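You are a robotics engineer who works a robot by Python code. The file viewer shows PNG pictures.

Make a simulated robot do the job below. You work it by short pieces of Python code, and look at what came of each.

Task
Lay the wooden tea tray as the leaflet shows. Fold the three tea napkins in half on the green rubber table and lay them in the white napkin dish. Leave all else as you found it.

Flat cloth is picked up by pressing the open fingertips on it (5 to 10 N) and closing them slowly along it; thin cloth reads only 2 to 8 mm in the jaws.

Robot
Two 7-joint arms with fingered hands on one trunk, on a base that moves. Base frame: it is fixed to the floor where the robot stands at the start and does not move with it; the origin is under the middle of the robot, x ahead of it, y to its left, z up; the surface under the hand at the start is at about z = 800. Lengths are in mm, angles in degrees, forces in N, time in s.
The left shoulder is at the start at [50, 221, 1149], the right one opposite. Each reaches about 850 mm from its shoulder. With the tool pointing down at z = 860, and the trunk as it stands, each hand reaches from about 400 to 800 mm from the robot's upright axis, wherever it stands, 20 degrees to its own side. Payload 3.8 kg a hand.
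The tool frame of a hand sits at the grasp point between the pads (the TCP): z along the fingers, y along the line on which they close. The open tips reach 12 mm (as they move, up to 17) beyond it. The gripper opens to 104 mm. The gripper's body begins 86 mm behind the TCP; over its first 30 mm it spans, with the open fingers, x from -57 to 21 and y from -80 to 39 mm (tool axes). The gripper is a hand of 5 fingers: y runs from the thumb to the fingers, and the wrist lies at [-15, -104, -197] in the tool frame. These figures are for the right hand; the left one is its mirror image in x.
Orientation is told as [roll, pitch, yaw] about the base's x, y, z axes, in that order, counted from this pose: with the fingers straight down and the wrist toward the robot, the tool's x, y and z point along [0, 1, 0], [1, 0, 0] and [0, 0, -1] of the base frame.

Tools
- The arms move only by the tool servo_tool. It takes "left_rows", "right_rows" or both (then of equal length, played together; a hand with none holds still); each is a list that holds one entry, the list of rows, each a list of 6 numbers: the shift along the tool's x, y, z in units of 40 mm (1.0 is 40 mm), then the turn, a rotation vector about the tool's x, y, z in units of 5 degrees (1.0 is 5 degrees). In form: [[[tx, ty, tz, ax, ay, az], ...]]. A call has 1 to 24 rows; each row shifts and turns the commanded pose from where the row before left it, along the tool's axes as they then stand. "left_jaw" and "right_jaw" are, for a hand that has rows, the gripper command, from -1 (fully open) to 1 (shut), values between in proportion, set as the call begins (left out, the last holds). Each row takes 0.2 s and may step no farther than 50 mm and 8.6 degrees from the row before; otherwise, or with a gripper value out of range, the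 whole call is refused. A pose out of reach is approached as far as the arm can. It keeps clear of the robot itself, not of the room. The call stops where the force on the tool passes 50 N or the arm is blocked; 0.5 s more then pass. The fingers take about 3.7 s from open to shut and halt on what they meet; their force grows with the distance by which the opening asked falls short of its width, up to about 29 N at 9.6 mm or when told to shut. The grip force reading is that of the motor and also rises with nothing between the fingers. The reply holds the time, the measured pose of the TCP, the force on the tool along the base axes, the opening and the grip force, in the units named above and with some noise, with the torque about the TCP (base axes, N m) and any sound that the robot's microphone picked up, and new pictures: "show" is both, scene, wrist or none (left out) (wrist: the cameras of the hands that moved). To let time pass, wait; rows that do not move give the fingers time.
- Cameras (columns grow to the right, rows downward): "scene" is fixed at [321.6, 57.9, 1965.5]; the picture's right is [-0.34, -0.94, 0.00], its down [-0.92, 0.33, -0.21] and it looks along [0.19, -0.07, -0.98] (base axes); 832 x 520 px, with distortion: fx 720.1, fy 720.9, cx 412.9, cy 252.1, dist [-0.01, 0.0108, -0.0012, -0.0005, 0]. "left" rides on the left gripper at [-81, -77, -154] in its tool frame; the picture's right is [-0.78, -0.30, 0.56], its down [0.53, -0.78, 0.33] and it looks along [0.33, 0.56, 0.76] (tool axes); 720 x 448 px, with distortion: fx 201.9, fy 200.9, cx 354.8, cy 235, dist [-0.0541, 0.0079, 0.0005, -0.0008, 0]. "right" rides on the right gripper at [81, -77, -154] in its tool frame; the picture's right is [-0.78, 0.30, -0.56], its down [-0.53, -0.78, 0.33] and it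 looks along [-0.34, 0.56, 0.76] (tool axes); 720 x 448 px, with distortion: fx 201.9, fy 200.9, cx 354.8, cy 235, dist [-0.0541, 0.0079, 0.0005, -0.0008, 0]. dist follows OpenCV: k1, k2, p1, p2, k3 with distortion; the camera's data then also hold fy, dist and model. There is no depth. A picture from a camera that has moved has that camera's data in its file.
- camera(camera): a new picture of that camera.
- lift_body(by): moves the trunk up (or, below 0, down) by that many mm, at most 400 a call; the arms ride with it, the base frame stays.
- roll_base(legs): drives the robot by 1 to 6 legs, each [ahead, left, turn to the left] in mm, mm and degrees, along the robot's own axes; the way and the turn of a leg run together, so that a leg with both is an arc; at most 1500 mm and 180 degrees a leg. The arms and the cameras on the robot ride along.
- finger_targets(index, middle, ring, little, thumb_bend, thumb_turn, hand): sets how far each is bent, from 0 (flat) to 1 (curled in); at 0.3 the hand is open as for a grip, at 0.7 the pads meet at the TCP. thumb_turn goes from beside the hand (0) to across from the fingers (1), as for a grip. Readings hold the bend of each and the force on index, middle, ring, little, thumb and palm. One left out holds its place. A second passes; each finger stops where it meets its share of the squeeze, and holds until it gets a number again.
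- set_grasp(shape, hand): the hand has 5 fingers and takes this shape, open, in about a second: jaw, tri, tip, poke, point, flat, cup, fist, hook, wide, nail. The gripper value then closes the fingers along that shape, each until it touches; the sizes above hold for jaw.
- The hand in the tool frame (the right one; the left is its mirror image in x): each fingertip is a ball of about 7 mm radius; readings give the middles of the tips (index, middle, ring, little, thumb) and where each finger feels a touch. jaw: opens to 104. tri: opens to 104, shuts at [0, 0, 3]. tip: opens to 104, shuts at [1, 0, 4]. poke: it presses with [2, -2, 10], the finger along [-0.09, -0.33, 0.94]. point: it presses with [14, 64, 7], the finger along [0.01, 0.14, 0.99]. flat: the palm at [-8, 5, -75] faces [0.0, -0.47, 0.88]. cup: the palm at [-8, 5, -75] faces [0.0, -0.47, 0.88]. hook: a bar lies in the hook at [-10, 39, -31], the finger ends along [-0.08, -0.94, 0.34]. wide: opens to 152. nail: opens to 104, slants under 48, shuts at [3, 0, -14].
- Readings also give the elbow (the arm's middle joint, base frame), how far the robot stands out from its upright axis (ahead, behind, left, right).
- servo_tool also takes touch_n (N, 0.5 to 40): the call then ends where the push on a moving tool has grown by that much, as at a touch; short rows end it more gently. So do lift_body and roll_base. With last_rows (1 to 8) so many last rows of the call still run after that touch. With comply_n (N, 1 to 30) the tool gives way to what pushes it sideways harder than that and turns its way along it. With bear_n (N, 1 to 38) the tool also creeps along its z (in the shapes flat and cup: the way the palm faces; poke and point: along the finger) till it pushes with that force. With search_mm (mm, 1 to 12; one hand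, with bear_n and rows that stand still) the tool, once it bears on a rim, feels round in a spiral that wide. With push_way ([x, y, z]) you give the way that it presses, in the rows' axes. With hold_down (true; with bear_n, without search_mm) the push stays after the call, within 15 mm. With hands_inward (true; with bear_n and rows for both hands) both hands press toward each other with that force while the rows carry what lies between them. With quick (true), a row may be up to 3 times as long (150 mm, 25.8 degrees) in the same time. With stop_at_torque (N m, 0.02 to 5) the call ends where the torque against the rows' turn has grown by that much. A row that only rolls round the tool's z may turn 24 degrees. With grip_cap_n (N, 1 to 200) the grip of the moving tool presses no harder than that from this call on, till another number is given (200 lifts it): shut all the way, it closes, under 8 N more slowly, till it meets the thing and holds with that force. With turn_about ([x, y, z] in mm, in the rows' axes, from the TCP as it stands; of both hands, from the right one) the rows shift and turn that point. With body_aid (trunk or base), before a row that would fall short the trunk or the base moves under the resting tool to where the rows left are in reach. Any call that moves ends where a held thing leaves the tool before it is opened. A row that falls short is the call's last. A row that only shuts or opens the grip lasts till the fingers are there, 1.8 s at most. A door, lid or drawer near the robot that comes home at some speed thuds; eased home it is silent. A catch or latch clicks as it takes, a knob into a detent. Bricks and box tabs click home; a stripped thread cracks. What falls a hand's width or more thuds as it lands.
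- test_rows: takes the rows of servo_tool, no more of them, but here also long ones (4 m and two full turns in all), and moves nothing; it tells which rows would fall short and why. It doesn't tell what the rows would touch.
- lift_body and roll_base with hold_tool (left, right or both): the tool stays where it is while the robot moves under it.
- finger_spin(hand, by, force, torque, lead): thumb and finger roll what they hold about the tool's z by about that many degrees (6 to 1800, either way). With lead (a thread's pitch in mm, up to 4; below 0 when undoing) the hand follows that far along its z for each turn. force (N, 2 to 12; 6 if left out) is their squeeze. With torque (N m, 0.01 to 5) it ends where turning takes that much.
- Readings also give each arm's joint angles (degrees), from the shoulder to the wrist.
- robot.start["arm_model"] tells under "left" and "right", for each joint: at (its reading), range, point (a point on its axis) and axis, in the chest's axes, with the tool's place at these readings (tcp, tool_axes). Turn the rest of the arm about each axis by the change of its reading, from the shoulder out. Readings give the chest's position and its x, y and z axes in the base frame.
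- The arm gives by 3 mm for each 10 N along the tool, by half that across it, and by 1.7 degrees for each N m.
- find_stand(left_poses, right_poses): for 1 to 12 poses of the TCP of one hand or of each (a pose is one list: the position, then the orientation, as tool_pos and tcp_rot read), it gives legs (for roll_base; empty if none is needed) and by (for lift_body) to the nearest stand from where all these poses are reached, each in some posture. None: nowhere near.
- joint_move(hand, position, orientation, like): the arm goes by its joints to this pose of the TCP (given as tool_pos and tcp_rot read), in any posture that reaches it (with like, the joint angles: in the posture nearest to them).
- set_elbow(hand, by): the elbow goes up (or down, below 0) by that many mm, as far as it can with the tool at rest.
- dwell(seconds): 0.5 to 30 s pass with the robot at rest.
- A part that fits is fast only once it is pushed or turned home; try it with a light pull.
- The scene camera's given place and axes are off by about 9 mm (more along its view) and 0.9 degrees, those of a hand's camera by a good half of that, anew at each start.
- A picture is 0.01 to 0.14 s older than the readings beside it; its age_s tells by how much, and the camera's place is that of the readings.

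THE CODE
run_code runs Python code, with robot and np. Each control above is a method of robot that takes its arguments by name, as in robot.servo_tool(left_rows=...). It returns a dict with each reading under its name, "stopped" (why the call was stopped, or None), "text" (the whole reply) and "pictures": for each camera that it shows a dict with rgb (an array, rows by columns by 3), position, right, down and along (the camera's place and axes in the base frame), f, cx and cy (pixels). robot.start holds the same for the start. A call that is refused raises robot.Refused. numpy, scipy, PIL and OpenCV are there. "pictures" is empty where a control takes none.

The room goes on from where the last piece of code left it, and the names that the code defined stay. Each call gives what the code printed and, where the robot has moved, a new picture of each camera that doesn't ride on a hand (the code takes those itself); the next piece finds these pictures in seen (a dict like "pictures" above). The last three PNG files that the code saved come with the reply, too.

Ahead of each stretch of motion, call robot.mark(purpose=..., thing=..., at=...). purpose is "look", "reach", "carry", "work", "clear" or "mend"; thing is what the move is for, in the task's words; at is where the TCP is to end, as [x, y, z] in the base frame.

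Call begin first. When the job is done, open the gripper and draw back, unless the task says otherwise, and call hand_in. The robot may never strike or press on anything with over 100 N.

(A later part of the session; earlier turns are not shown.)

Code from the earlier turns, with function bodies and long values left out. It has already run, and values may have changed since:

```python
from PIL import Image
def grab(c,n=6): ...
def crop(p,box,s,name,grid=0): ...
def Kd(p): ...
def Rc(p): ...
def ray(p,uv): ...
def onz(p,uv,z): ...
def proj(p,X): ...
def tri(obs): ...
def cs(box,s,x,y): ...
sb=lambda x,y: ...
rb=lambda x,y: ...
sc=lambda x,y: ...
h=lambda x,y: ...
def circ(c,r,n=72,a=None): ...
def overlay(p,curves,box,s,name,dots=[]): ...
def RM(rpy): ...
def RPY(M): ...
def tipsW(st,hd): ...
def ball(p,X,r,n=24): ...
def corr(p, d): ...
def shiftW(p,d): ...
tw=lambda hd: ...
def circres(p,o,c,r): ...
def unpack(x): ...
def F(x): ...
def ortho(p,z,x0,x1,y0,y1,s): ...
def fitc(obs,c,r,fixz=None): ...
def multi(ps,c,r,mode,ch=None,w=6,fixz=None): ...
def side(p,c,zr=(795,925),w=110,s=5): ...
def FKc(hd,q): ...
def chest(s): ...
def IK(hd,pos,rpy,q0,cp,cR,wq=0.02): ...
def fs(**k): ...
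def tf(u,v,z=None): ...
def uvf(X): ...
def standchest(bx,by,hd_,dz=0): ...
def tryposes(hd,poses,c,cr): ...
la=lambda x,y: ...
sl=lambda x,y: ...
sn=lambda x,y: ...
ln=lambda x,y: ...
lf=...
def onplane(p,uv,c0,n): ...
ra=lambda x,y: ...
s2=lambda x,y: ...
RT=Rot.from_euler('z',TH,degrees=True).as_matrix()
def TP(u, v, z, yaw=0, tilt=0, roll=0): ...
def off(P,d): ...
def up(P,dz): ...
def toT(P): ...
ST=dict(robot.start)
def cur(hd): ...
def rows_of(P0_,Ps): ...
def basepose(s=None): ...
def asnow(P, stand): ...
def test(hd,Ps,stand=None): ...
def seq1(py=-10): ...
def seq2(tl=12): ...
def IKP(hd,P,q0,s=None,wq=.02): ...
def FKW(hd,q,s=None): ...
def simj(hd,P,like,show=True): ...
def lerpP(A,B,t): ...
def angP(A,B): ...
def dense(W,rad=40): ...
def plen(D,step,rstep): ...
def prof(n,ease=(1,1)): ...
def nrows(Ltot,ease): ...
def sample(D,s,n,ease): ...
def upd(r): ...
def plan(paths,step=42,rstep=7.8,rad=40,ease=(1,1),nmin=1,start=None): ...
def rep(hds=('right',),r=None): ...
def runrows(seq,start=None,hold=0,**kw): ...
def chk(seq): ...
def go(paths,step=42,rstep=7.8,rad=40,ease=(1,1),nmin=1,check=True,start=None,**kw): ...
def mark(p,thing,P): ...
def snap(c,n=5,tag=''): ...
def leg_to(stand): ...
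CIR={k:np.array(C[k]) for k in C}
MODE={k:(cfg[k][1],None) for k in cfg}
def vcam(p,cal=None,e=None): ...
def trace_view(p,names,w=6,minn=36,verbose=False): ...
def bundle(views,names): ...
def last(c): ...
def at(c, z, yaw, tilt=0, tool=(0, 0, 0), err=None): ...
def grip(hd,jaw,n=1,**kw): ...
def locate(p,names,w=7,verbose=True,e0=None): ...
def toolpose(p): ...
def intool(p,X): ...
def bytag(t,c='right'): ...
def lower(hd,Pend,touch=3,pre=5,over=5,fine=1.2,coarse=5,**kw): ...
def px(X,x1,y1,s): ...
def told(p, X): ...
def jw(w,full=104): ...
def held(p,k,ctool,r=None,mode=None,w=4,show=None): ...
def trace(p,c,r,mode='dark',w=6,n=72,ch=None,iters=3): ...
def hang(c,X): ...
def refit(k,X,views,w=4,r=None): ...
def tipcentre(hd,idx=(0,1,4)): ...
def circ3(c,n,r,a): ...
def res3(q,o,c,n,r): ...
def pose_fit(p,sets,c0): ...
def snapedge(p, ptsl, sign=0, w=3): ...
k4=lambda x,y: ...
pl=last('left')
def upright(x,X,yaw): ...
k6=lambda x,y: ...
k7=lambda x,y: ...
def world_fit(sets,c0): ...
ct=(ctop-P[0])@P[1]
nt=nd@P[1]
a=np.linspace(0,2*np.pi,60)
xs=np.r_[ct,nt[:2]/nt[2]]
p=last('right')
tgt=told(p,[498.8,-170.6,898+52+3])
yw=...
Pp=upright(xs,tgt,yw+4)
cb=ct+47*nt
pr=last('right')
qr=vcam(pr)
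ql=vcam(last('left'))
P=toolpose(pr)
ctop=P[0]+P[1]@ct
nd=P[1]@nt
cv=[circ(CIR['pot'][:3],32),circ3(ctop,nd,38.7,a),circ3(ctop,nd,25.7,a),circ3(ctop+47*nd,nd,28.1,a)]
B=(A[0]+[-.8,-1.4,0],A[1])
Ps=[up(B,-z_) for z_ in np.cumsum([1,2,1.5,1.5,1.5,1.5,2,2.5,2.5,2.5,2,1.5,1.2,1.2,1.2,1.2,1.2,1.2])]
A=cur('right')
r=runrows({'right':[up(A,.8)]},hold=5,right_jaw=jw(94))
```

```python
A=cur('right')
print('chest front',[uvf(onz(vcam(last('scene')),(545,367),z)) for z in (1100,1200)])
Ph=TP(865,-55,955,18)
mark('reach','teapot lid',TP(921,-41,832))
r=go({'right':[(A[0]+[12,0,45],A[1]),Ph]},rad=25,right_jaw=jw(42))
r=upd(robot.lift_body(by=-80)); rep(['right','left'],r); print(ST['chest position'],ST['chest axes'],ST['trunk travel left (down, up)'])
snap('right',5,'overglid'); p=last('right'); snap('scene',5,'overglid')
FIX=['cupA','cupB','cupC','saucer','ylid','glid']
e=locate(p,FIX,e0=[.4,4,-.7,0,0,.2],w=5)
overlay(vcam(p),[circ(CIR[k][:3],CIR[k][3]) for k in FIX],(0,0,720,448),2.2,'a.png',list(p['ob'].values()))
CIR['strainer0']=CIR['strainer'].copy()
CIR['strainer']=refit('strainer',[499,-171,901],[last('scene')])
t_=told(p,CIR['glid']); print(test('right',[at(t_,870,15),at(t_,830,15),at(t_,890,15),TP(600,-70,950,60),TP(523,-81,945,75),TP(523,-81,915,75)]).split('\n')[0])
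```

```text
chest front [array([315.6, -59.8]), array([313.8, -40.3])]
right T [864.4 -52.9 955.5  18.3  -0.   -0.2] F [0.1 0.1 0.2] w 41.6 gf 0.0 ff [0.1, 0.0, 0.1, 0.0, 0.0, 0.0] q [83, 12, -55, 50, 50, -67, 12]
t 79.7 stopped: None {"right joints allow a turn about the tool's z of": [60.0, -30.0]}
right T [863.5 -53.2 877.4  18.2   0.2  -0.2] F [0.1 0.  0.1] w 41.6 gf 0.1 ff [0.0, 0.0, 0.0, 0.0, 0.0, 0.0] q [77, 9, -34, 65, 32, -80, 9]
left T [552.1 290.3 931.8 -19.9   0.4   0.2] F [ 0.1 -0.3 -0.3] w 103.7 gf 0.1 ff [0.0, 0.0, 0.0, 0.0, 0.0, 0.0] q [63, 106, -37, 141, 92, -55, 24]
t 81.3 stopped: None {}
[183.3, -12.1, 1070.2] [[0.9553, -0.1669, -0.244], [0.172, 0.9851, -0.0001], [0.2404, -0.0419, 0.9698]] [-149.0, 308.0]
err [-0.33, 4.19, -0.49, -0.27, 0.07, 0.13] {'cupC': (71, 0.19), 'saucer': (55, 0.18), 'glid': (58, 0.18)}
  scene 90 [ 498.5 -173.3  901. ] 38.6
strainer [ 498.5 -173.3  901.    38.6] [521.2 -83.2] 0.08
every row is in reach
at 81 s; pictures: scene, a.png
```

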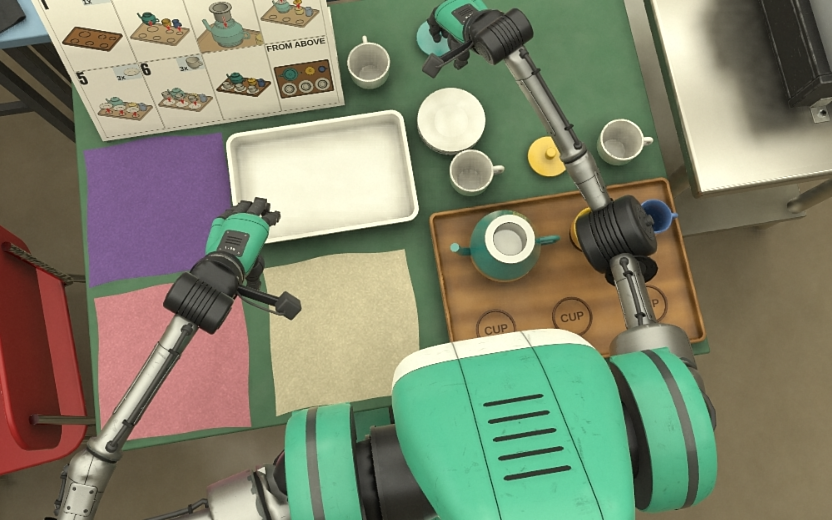

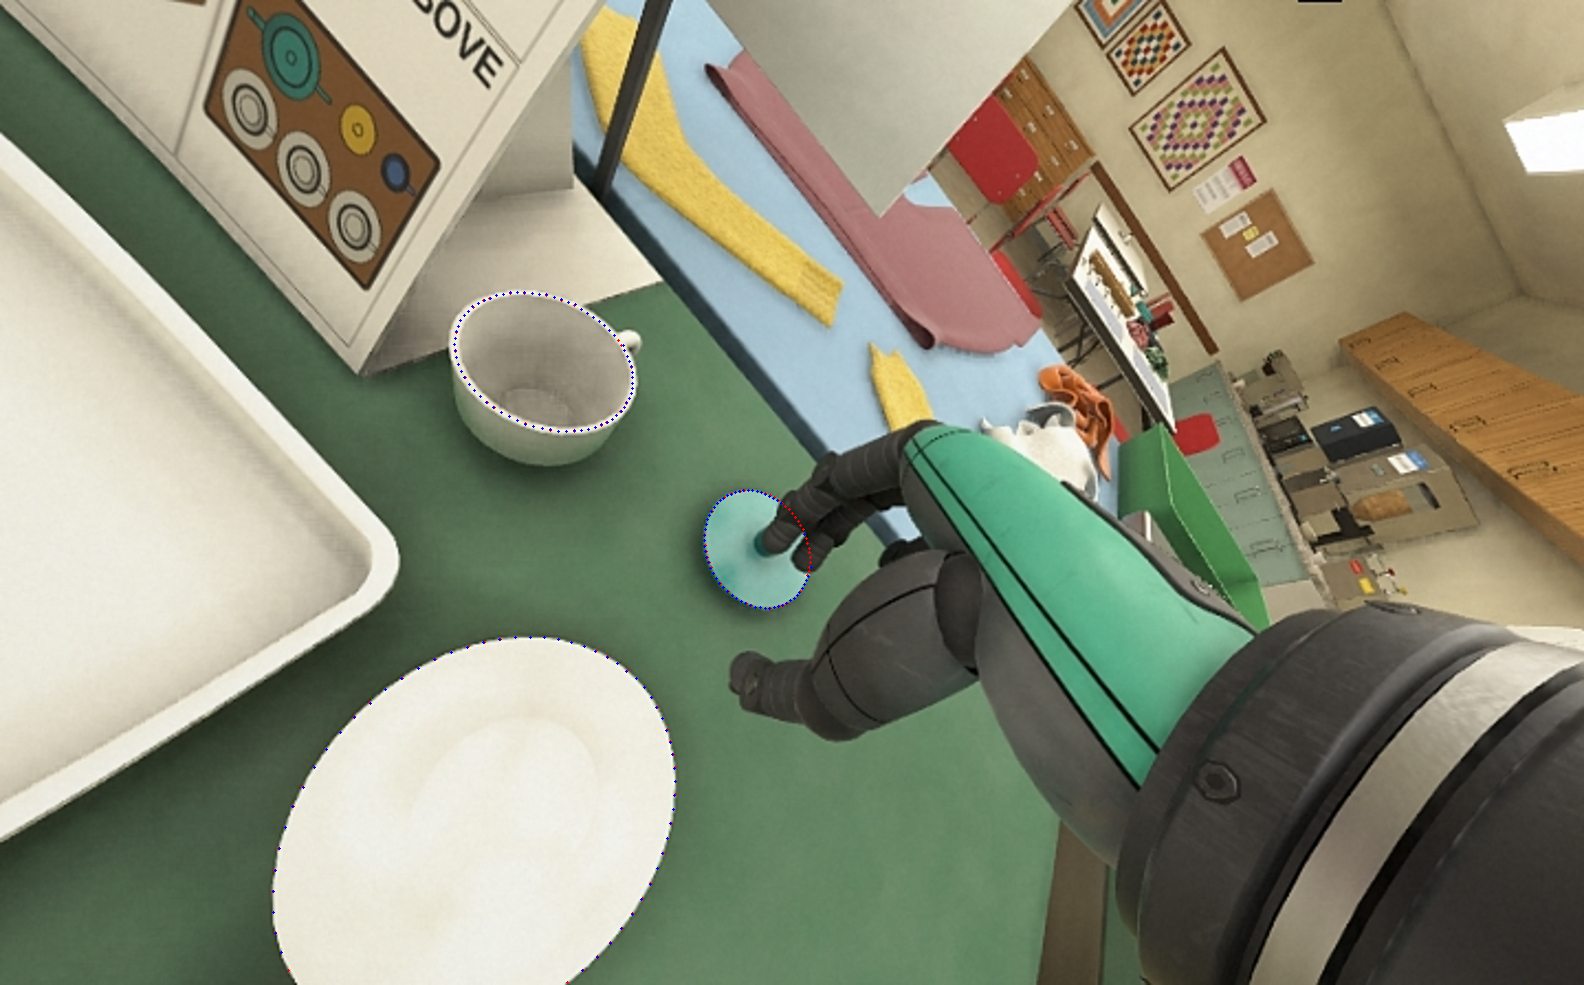

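```python
k22=lambda x,y:cs((0,0),2.2,x,y); V=lambda t,c='right':vcam(bytag(t,c))
print(tri([(V('overstr'),k22(665,425)),(V('abovepot'),cs((100,130),4,278,133)),(V('milkover'),k22(605,32)),(V('oversugar'),k22(708,229))]))
print(tri([(V('overmilk'),k22(503,603)),(V('milkover'),k22(624,300)),(V('oversugar'),k22(403,467)),(V('abovepot'),cs((100,130),4,371,1083))]))
Image.fromarray(np.vstack([np.hstack([side(V(t),CIR[k],zr=(775,850),w=45,s=8) for t,k in row]) for row in ([('milkover','glid'),('milkover','ylid')],[('sugarover','glid'),('str2','ylid')])])).save('a.png')
for t in('milkover','sugarover','str2'): print(t,V(t)['position'])
```

```text
(array([ 897.9, -201.1,  833.3]), [array([-0.1, -0.2]), array([-1.9,  0.2]), array([0.4, 0.3]), array([0.8, 0.5])])
(array([ 627. , -307. ,  833.6]), [array([ 0.3, -0. ]), array([0.6, 0.3]), array([-0.1,  0.1]), array([-0.9,  0.2])])
milkover [ 403.  -317.6 1035.6]
sugarover [ 378.  -281.5 1021.2]
str2 [ 367.8 -164.1 1069.7]
at 81 s; pictures: a.png
```

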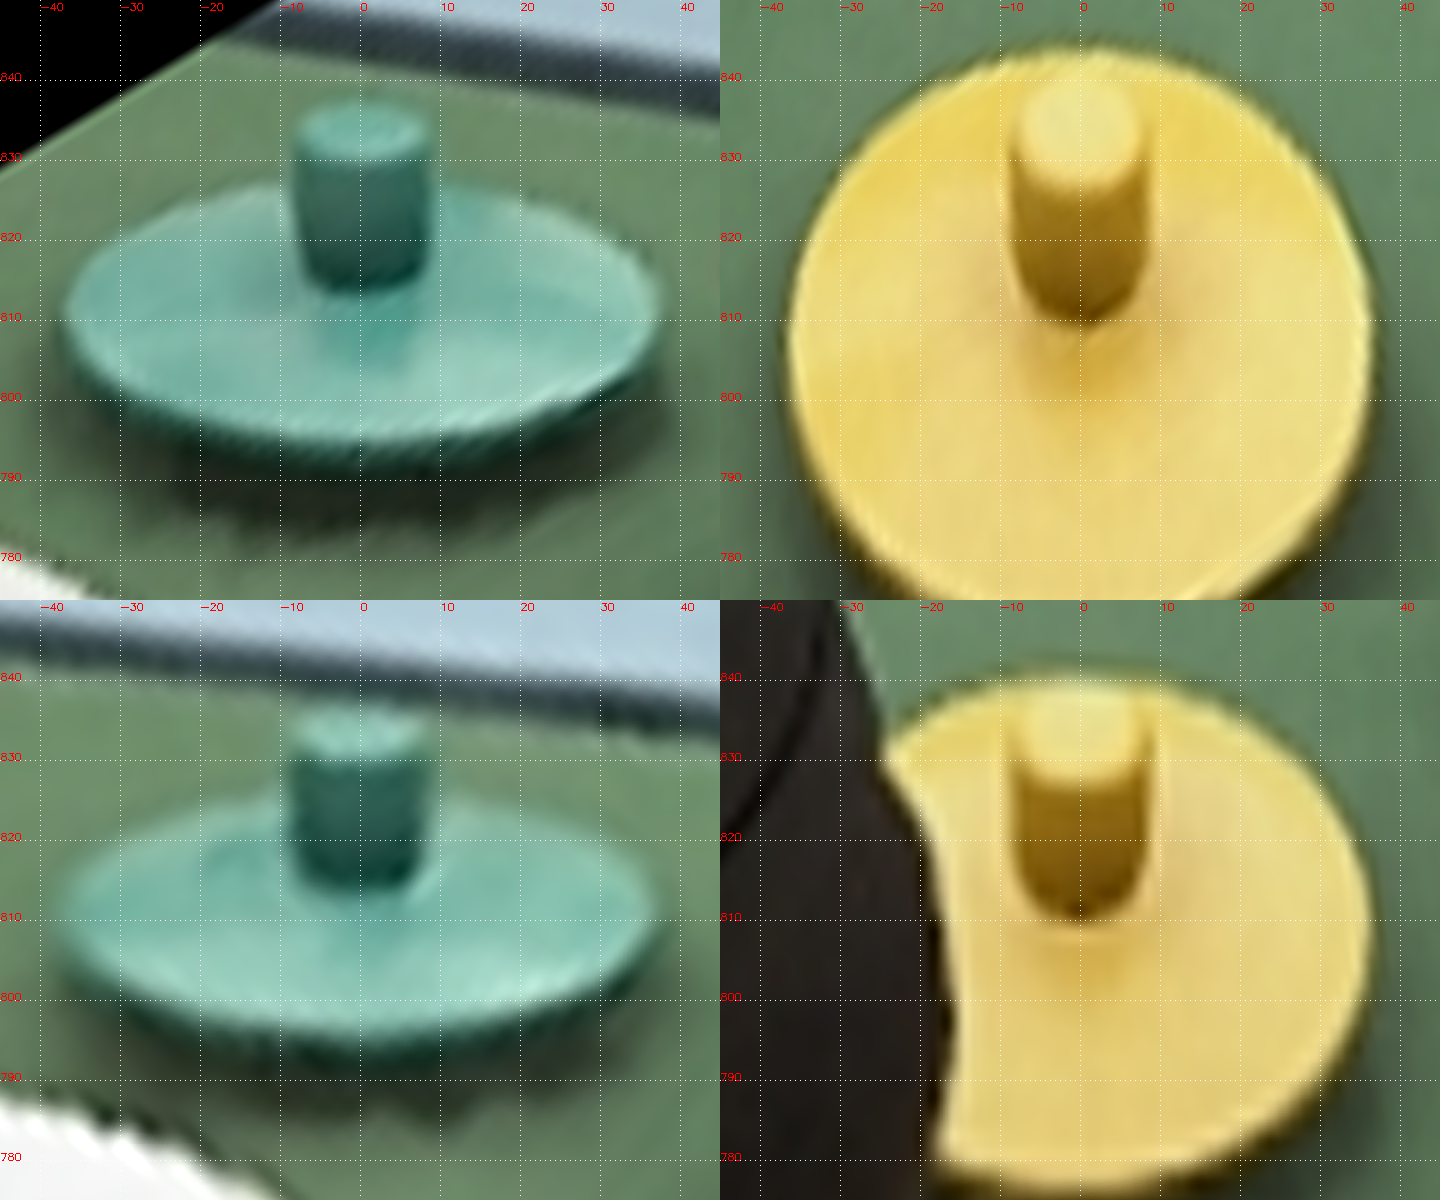

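```python
p=last('right'); t_=told(p,[898.8,-201.7,829.3]); Pg=at(t_,t_[2],15,tool=(0,-1,0))
mark('reach','teapot lid',Pg)
r=go({'right':[up(Pg,30),Pg]},step=20,rad=22,right_jaw=jw(34))
r=grip('right',1,n=2,grip_cap_n=8); print(r.get('right_touch'),tipcentre('right'))
snap('right',3,'glidheld'); last('right')['err']=p['err'].copy(); held(last('right'),'glid',(0,-1,17),show=(260,200,440,380))
```

```text
right T [923.6 -44.4 828.2  15.1  -0.1  -0.1] F [0.4 0.  0. ] w 34.7 gf 0.1 ff [0.1, 0.0, 0.1, 0.1, 0.1, 0.0] q [89, -1, -38, 29, 34, -61, 4]
t 83.2 stopped: None {"right joints allow a turn about the tool's z of": [30.0, -10.0]}
right T [923.7 -44.4 828.2  15.1  -0.1  -0.1] F [0.7 0.  0.4] w 9.4 gf 6.1 ff [3.1, 2.6, 0.0, 0.0, 5.0, 0.1] q [89, -1, -38, 29, 34, -61, 4]
t 85.3 stopped: None {'left_mean force': [0.11, -0.08, -0.09], 'right_mean force': [0.44, -0.12, 0.23], 'right_touch': [[4.6, 4.9, 4.5], [-6.5, 7.0, 3.9], None, None, [-1.3, -8.9, 2.9]], "right joints allow a turn about the tool's z of": [30.0, -10.0]}
 tips [[9.0, 7.7, 3.9], [-8.9, 11.9, 3.9], [-25.4, -6.6, -60.6], [-35.8, -8.5, -66.8], [0.3, -14.5, 3.6]]
[[4.6, 4.9, 4.5], [-6.5, 7.0, 3.9], None, None, [-1.3, -8.9, 2.9]] [-2.4 -0.6 14.1]
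glidheld n 67 fixz [-2.  -1.2 17. ] 37.1 fixr [-1.3 -1.9 15.4]
at 85 s; pictures: scene, a.png
```

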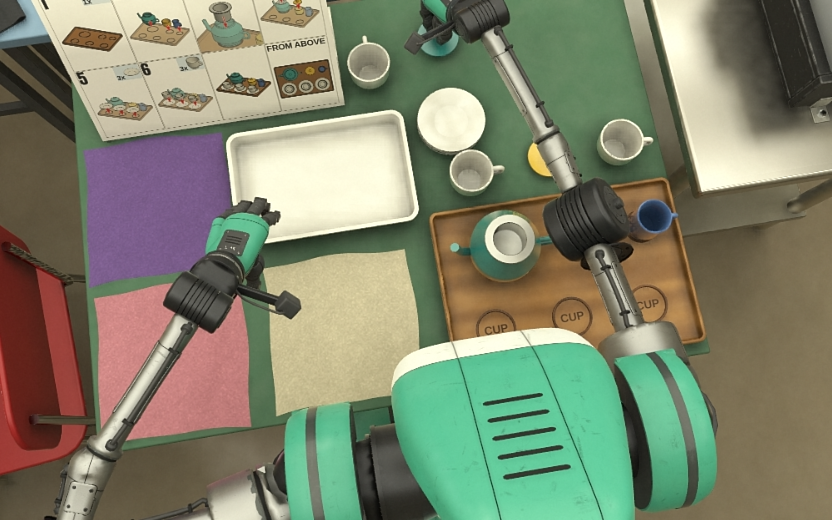

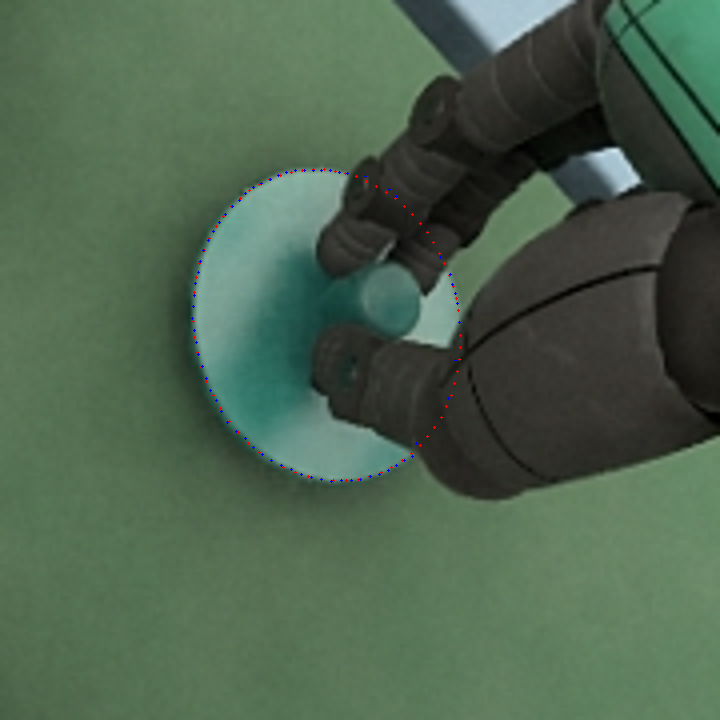

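```python
A=cur('right'); eN=np.array([-1.8,2,0,0,0,0])
Ph=at(CIR['strainer'],948,72,tool=(-1.6,-1.2,0),err=eN)
mark('carry','teapot lid',Ph)
r=go({'right':[(A[0]+[-10,0,70],A[1]),lerpP(up(A,130),up(Ph,10),.86),Ph]},step=38,rad=[35,40]); print(ST['right_fingertips'],r.get('right_touch'))
snap('right',6,'glidover'); p=last('right'); snap('left',6,'glidover'); pl=last('left')
locate(p,['CUP1','CUP2','CUP3','cupA','cupB','cupC','saucer','ylid','sugar'],e0=eN,w=5)
locate(pl,['CUP1','cupA','cupB','cupC','saucer','ylid'],e0=bytag('oversugar','left')['err'],w=5)
def held3(p,k,ctool,r=None,w=4,mode=None):
    P=toolpose(p); X=P[0]+P[1]@np.array(ctool,float); r=r or CIR[k][3]
    o,c1,r1=trace(vcam(p),X,r,mode or MODE[k][0],w=w,n=120,ch=MODE[k][1]); print('n',len(o),'fixz',intool(p,c1),round(r1,1)); return pose_fit(p,[(o,r,0)],ctool),o
xl,o=held3(p,'glid',(-1.6,-1.2,16))
overlay(vcam(p),[circ(CIR['strainer'][:3],r_) for r_ in(38.6,25.6)],(260,190,440,370),6,'a.png',[o])
Image.fromarray(side(vcam(pl),CIR['strainer'],zr=(850,990),w=70,s=6)).save('c.png'); print(uvf(vcam(pl)['position']),vcam(pl)['position'])
```

```text
right T [521.6 -83.6 948.1  72.1  -0.1   0.1] F [ 0.4  0.1 -0.8] w 9.3 gf 5.3 ff [4.0, 3.8, 0.0, 0.0, 5.3, 0.1] q [57, 45, -21, 135, 89, -96, -2]
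t 88.9 stopped: None {'right_touch': [[4.9, 6.0, 3.5], [-6.6, 7.4, 3.8], None, None, [-0.9, -9.4, 1.7]], "right joints allow a turn about the tool's z of": [30.0, -180.0]}
[[9.7, 7.1, 4.3], [-8.9, 11.9, 3.9], [-24.6, -4.8, -66.2], [-37.6, -5.6, -69.4], [0.3, -14.5, 3.6]] [[4.9, 6.0, 3.5], [-6.6, 7.4, 3.8], None, None, [-0.9, -9.4, 1.7]]
err [-1.99, 1.34, -0.0, 0.15, -0.03, 0.19] {'CUP1': (72, 0.16), 'CUP2': (72, 0.19), 'saucer': (24, 0.57), 'ylid': (72, 0.15), 'sugar': (39, 0.36)}
err [2.35, -1.2, 2.22, -0.09, -0.13, 0.05] {'cupA': (64, 0.2), 'cupC': (68, 0.22), 'saucer': (70, 0.17), 'ylid': (52, 0.19)}
n 85 fixz [-1.7 -1.3 16. ] 36.7
centre [-1.7 -1.3 16.1] tilt deg (axis toward x,y) [ 0.5 -0. ] rms 0.46
[457.1 236. ] [ 491.4  152.2 1083.3]
at 89 s; pictures: scene, a.png, c.png
```

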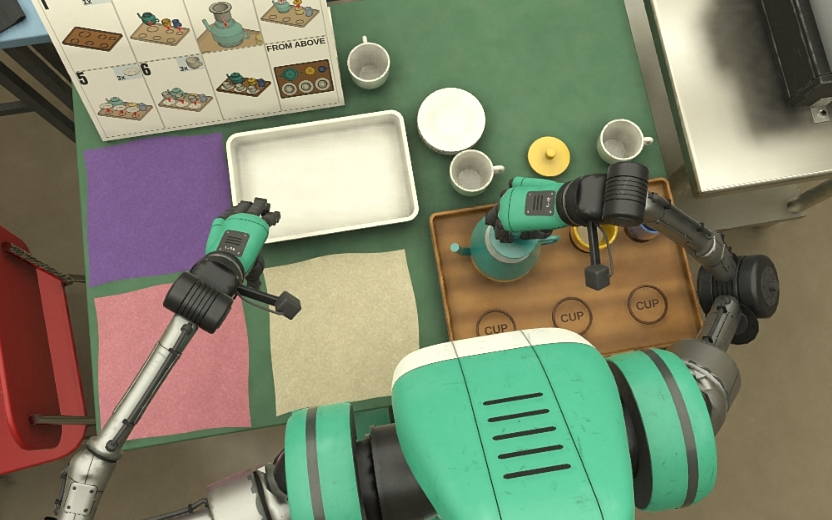

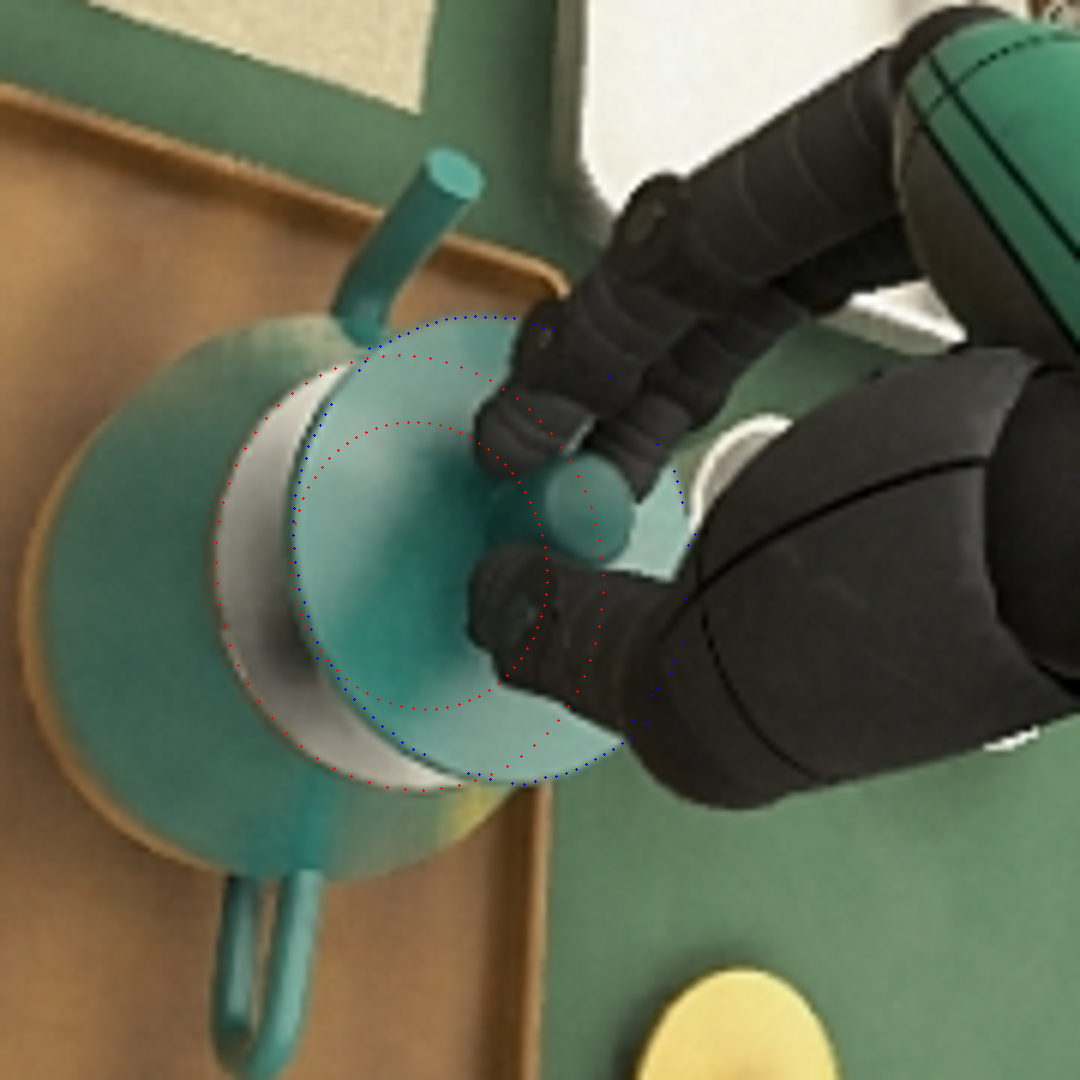

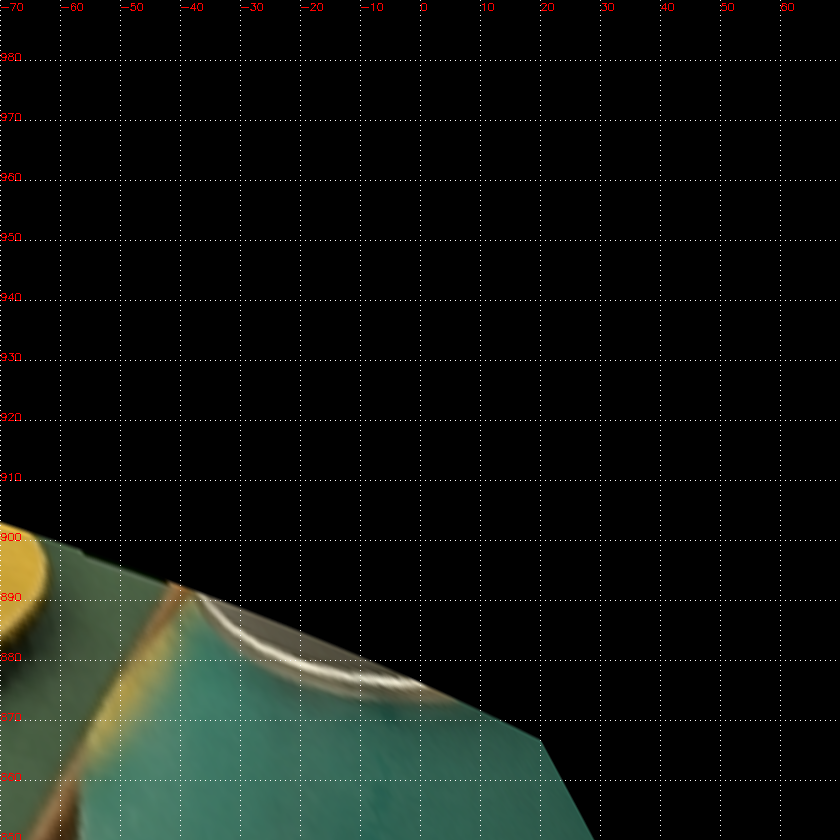

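```python
q=refit('strainer',CIR['strainer'][:3],[bytag('overglid','scene'),bytag('str4'),bytag('str4','left'),p],w=2.5)
c_=(q[:2]+CIR['strainer'][:2])/2
tg=told(p,np.r_[c_,920]); Pp=at(tg,tg[2],72,tool=(-1.7,-1.3,0)); print(toT(Pp),toT(cur('right')))
mark('carry','teapot lid',Pp)
r=lower('right',Pp,touch=1.8,pre=13,over=5,fine=1.3,coarse=4); print(ST['right_torque'],r.get('right_touch'))
snap('right',4,'gliddown'); last('right')['err']=p['err'].copy(); xl,o=held3(last('right'),'glid',(-1.6,-1.2,16))
overlay(vcam(last('right')),[circ(CIR['strainer'][:3],38.6)],(260,190,440,370),6,'a.png',[o])
```

```text
scene 90 [ 498.5 -173.3  901. ] 38.6
  right 63 [ 499.1 -173.   901. ] 38.6
  left 60 [ 499.1 -172.8  901. ] 39.2
  right 59 [ 498.7 -173.1  901. ] 38.9
strainer [ 498.7 -173.2  901.1   38.8] [521.4 -83. ] 0.46
[522.3 -82.4 920.   72.   -0.    0. ] [521.6 -83.6 948.1  72.1  -0.1   0.1]
right T [523.  -82.5 919.3  72.1  -0.1   0.1] F [ 0.2 -0.2 -0.3] w 9.6 gf 7.4 ff [4.8, 4.0, 0.0, 0.0, 5.5, 0.0] q [52, 47, -21, 136, 85, -93, -5]
t 92.7 stopped: stopped in row 17 (right hand): the force on the tool changed by as much as was asked; the commanded pose now lies on the row's line, as far along as the tool got {'right_touch': [[4.9, 5.0, 3.8], [-5.8, 6.5, 3.7], None, None, [-0.4, -8.8, 2.9]], "right joints allow a turn about the tool's z of": [20.0, -180.0], 'stopped in row 17 (right hand)': "the force on the tool changed by as much as was asked; the commanded pose now lies on the row's line, as far along as the tool got"}
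[0.01, 0.02, 0.03] [[4.9, 5.0, 3.8], [-5.8, 6.5, 3.7], None, None, [-0.4, -8.8, 2.9]]
n 78 fixz [-0.4 -2.1 16. ] 38.4
centre [ 2.7 -5.1  9.2] tilt deg (axis toward x,y) [-0.   0.5] rms 0.24
at 93 s; pictures: scene, a.png
```

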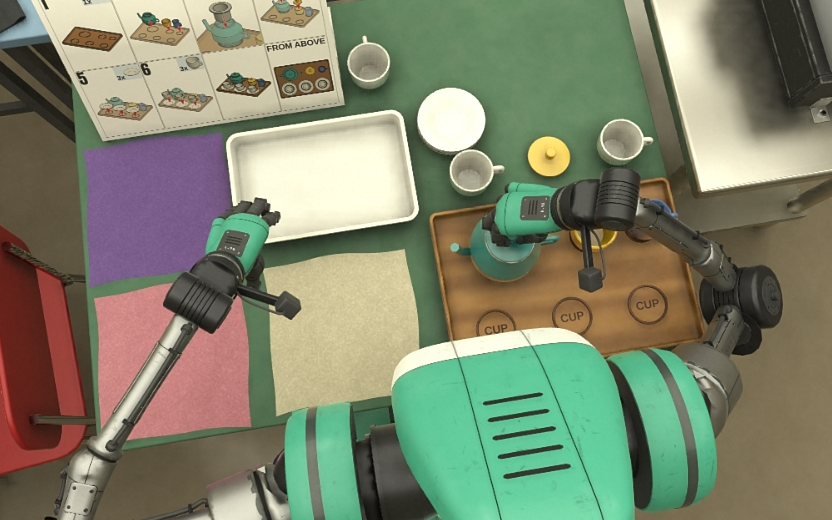

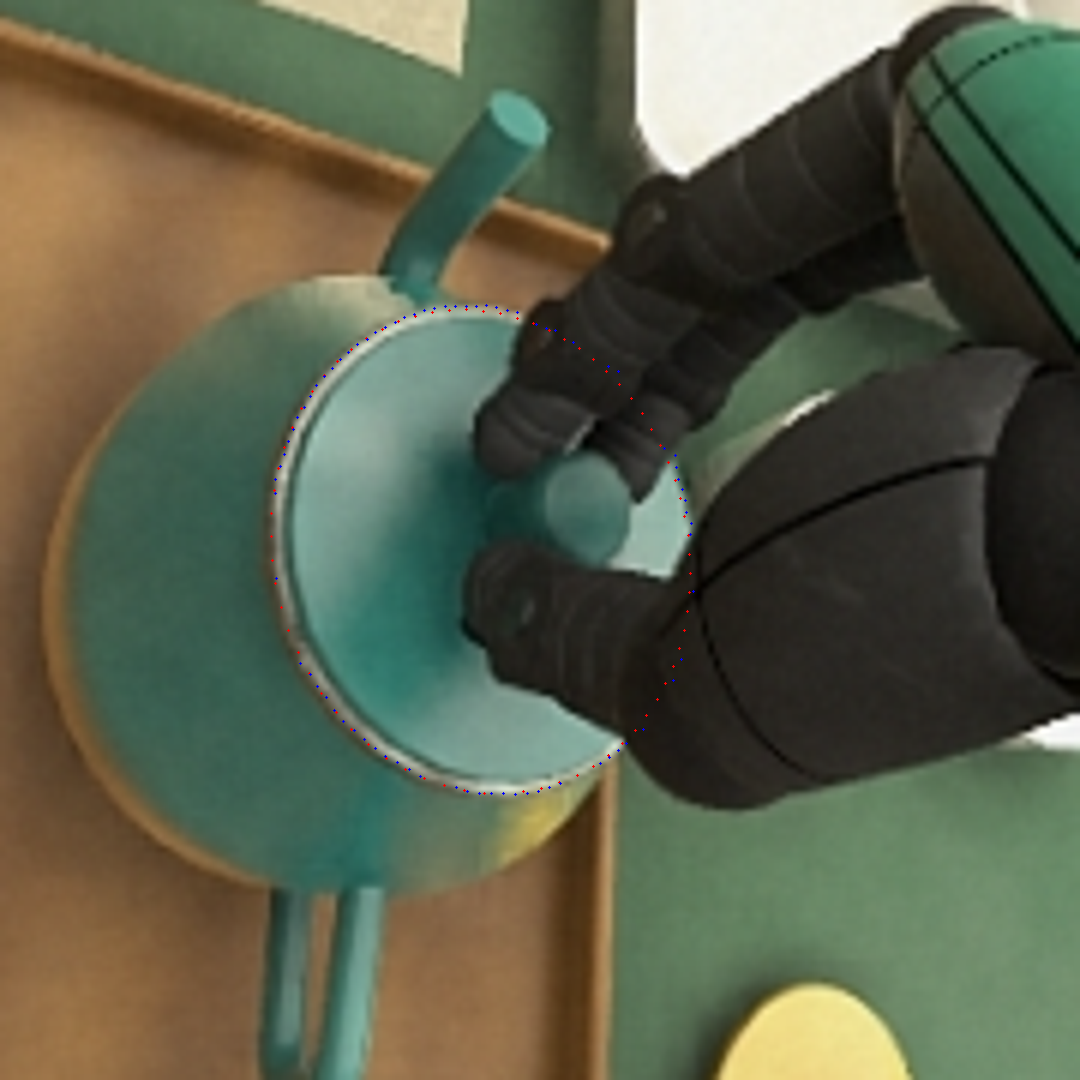

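```python
lfp=[tri([(V('lift','scene'),o[0][1]),(V('start','left'),o[1][1])])[0] for o in lf.values()]; lfp=np.array(lfp); lc=lfp.mean(0); ln_=np.linalg.svd(lfp-lc)[2][2]
LC={nm:onplane(q_,uv,lc,ln_) for nm,q_,uv in [('BR',V('lift','scene'),sl(1560,838)),('BL',V('lift','scene'),sn(156,184)),('TR',V('start','left'),la(672,55)),('TL',V('start','left'),la(72,772))]}
for k,X in LC.items(): print(k,uvf(X),round(X[2]))
print('corner',[ (uvf(X),X[2],e) for X,e in [tri([(V('overglid'),k22(361,372)),(V('overstr'),k22(277,215))])]])
def handsph(hd,w,shape='tri'):
    y=w/2+7; S_=[(9,y,4,8),(-9,y,4,8),(9,y+6,-15,9),(-9,y+6,-15,9),(9,max(y+4,42),-42,11),(-10,max(y+4,42),-42,11),(0,-y,3,9),(0,-y-5,-18,11),(0,-max(y+8,52),-45,15),(0,-48,-70,20),(0,-45,-95,23),
     (8,25,-85,14),(-11,27,-87,14),(-29,22,-85,13),(-46,14,-88,12),(-5,-10,-112,27),(-33,-12,-112,25),(-15,-45,-140,36),(-15,-72,-155,42),(-15,-104,-197,48),(81,-77,-154,26),(50,-85,-165,12)]
    S_+=[(-28,27,-48,11),(-45,22,-55,12)] if shape=='tri' else [(-28,y,0,8),(-28,y+5,-40,11),(-44,y,-19,8),(-47,y,-50,11)]
    S_=np.array(S_,float)
    if hd=='left': S_[:,0]*=-1
    return S_
def leafclear(hd,P,w,shape='tri'):
    S_=handsph(hd,w,shape); X=P[0]+S_[:,:3]@P[1].T; o=LC['BR']; e1=LC['BL']-o; e2=LC['TR']-o
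    A_=np.c_[e1,e2]; ab=np.clip(np.linalg.lstsq(A_,(X-o).T,rcond=None)[0],0,1); d=np.linalg.norm(X-o-(A_@ab).T,axis=1)-S_[:,3]; i=d.argmin(); return round(d[i],1),S_[i].tolist()
cC=uvf(CIR['cupC'][:3])
for yaw in (-35,-40,-45):
    for roll in (0,10,18):
        print(yaw,roll,[leafclear('left',TP(cC[0],cC[1],z,yaw,0,roll),84) for z in (845,880)])
print('elbows',[np.r_[uvf(np.array(ST[h_+'_elbow'])),ST[h_+'_elbow'][2]] for h_ in('right','left')])
print(test('left',[TP(780,120,925,-40,0,10),TP(cC[0],cC[1],880,-40,0,10),TP(cC[0],cC[1],845,-40,0,10),TP(cC[0]-10,cC[1],900,-40,0,10),TP(640,230,940,-70,0,10)]).split('\n')[0])
for stand_ in ((20,20,0),(50,20,0)): print(test('left',[TP(520,130,940,-100,0,10),TP(394,-49,910,-130,0,10),TP(394,-49,862,-130,0,10)],stand_).split('\n')[0])
```

```text
BR [822.3 139.3] 807
BL [821.2 559.3] 809
TR [971.9 140.4] 1067
TL [968.2 559.5] 1065
corner [(array([824.2, 141. ]), np.float64(805.0511026282878), [array([-0.3,  0.2]), array([ 0.3, -0.1])])]
-35 0 [(np.float64(6.2), [33.0, -12.0, -112.0, 25.0]), (np.float64(11.5), [46.0, 14.0, -88.0, 12.0])]
-35 10 [(np.float64(16.6), [-0.0, -49.0, 3.0, 9.0]), (np.float64(25.3), [45.0, 22.0, -55.0, 12.0])]
-35 18 [(np.float64(16.2), [-0.0, -49.0, 3.0, 9.0]), (np.float64(27.0), [-0.0, -49.0, 3.0, 9.0])]
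-40 0 [(np.float64(4.8), [33.0, -12.0, -112.0, 25.0]), (np.float64(14.5), [46.0, 14.0, -88.0, 12.0])]
-40 10 [(np.float64(12.6), [-0.0, -49.0, 3.0, 9.0]), (np.float64(23.4), [-0.0, -49.0, 3.0, 9.0])]
-40 18 [(np.float64(12.2), [-0.0, -49.0, 3.0, 9.0]), (np.float64(23.1), [-0.0, -49.0, 3.0, 9.0])]
-45 0 [(np.float64(3.9), [33.0, -12.0, -112.0, 25.0]), (np.float64(17.9), [46.0, 14.0, -88.0, 12.0])]
-45 10 [(np.float64(8.8), [-0.0, -49.0, 3.0, 9.0]), (np.float64(19.5), [-0.0, -49.0, 3.0, 9.0])]
-45 18 [(np.float64(8.5), [-0.0, -49.0, 3.0, 9.0]), (np.float64(19.2), [-0.0, -49.0, 3.0, 9.0])]
elbows [array([ 370.9, -406.3,  912.1]), array([ 186.6,  525.9, 1122. ])]
every row is in reach
every row is in reach
every row is in reach
at 93 s; pictures: scene
```

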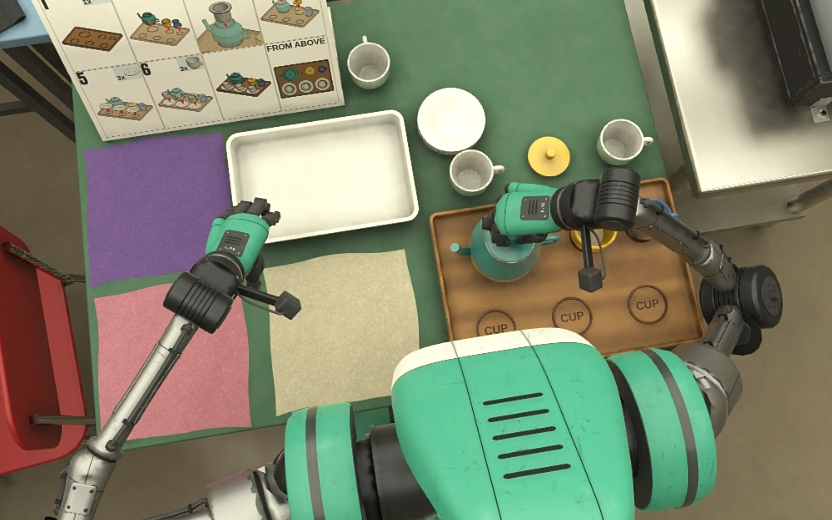

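```python
A=cur('right')
mark('clear','teapot lid',up(A,35))
r=grip('right',jw(36))
r=upd(robot.set_elbow(hand='right',by=150)); rep(['right'],r); print(uvf(np.array(ST['right_elbow'])),ST['right_elbow'][2])
eY=np.array([-1,3,-.7,0,0,0]); eL=np.array([2.5,-1.5,2,0,0,0])
PhR=at(CIR['ylid'],868,62,tool=(-1,-1,0),err=eY)
t_=CIR['cupC'][:3]-eL[:3]; PgL=(np.r_[t_[:2],843],TP(0,0,0,-38,0,10)[1]); PhL=(PgL[0]+RT@[-22,-4,55],PgL[1])
mark('reach','sugar lid and far cup',PhR)
r=upd(robot.set_grasp(shape='tri',hand='left'))
A=cur('right')
seq=plan({'right':[up(A,42),lerpP(up(A,45),up(PhR,65),.7),PhR],'left':[TP(740,130,935,-34,0,8),PhL]},step=38,rad=30)
print(chk(seq),min(leafclear('left',P,100)[0] for P in seq['left']))
r=runrows(seq,left_jaw=jw(86)); print('elbow',uvf(np.array(ST['right_elbow'])),ST['right_elbow'][2])
snap('right',5,'overylid'); p=last('right'); snap('left',5,'overcupC'); pl=last('left'); snap('scene',4,'overylid')
locate(p,['cupA','cupB','saucer','ylid','sugar','CUP1','CUP2'],e0=eY,w=5)
locate(pl,['cupA','cupC','saucer','cupB'],e0=eL,w=5)
overlay(vcam(p),[circ(CIR[k][:3],CIR[k][3]) for k in p['ob']],(0,0,720,448),1.8,'a.png',list(p['ob'].values()))
overlay(vcam(pl),[circ(CIR[k][:3],CIR[k][3]) for k in pl['ob']],(0,0,720,448),2.2,'b.png',list(pl['ob'].values()))
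```

```text
right T [523.  -82.4 919.1  72.1  -0.1   0.1] F [ 0.3 -0.3  0.2] w 35.0 gf 0.0 ff [0.0, 0.0, 0.0, 0.0, 0.0, 0.0] q [51, 47, -21, 136, 85, -93, -5]
t 94.5 stopped: None {'left_mean force': [0.24, 0.01, 0.07], 'right_mean force': [0.22, -0.25, 0.28], "right joints allow a turn about the tool's z of": [20.0, -180.0]}
 tips [[9.3, 23.7, 3.4], [-7.7, 25.8, 4.5], [-25.2, -7.2, -57.0], [-37.1, -7.6, -62.0], [0.1, -25.6, 3.5]]
right T [522.8 -82.  918.9  72.1   0.1   0.1] F [ 0.2 -0.2  0.1] w 35.0 gf 0.1 ff [0.0, 0.0, 0.0, 0.0, 0.0, 0.0] q [100, 71, -74, 136, 102, -62, -7]
t 96.2 stopped: None {}
[ 344.5 -467.7] 1060.0
every row is in reach 35.2
right T [ 671.  -195.1  869.    61.9   -0.1   -0.2] F [ 0.3 -0.1  0.1] w 35.0 gf 0.0 ff [0.0, 0.0, 0.0, 0.1, 0.0, 0.0] q [92, 69, -75, 106, 104, -62, -29]
left T [845.3  83.7 898.4 -38.1   0.1  10.1] F [-0.1  0.1 -0.1] w 85.9 gf 0.2 ff [0.0, 0.0, 0.0, 0.0, 0.0, 0.0] q [86, 19, -54, 70, 52, -74, -1]
t 100.2 stopped: None {"left joints allow a turn about the tool's z of": [50.0, -110.0], "right joints allow a turn about the tool's z of": [200.0, -150.0]}
elbow [ 352.8 -463.2] 1041.0
err [-0.5, 2.49, -1.42, 0.31, 0.45, 0.12] {'cupA': (60, 0.34), 'cupB': (44, 0.27), 'saucer': (51, 0.33), 'ylid': (67, 0.24), 'sugar': (53, 0.76)}
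err [2.61, -2.75, 1.92, -0.18, 0.4, 0.02] {'cupC': (69, 0.26), 'saucer': (72, 0.16)}
at 100 s; pictures: scene, a.png, b.png
```

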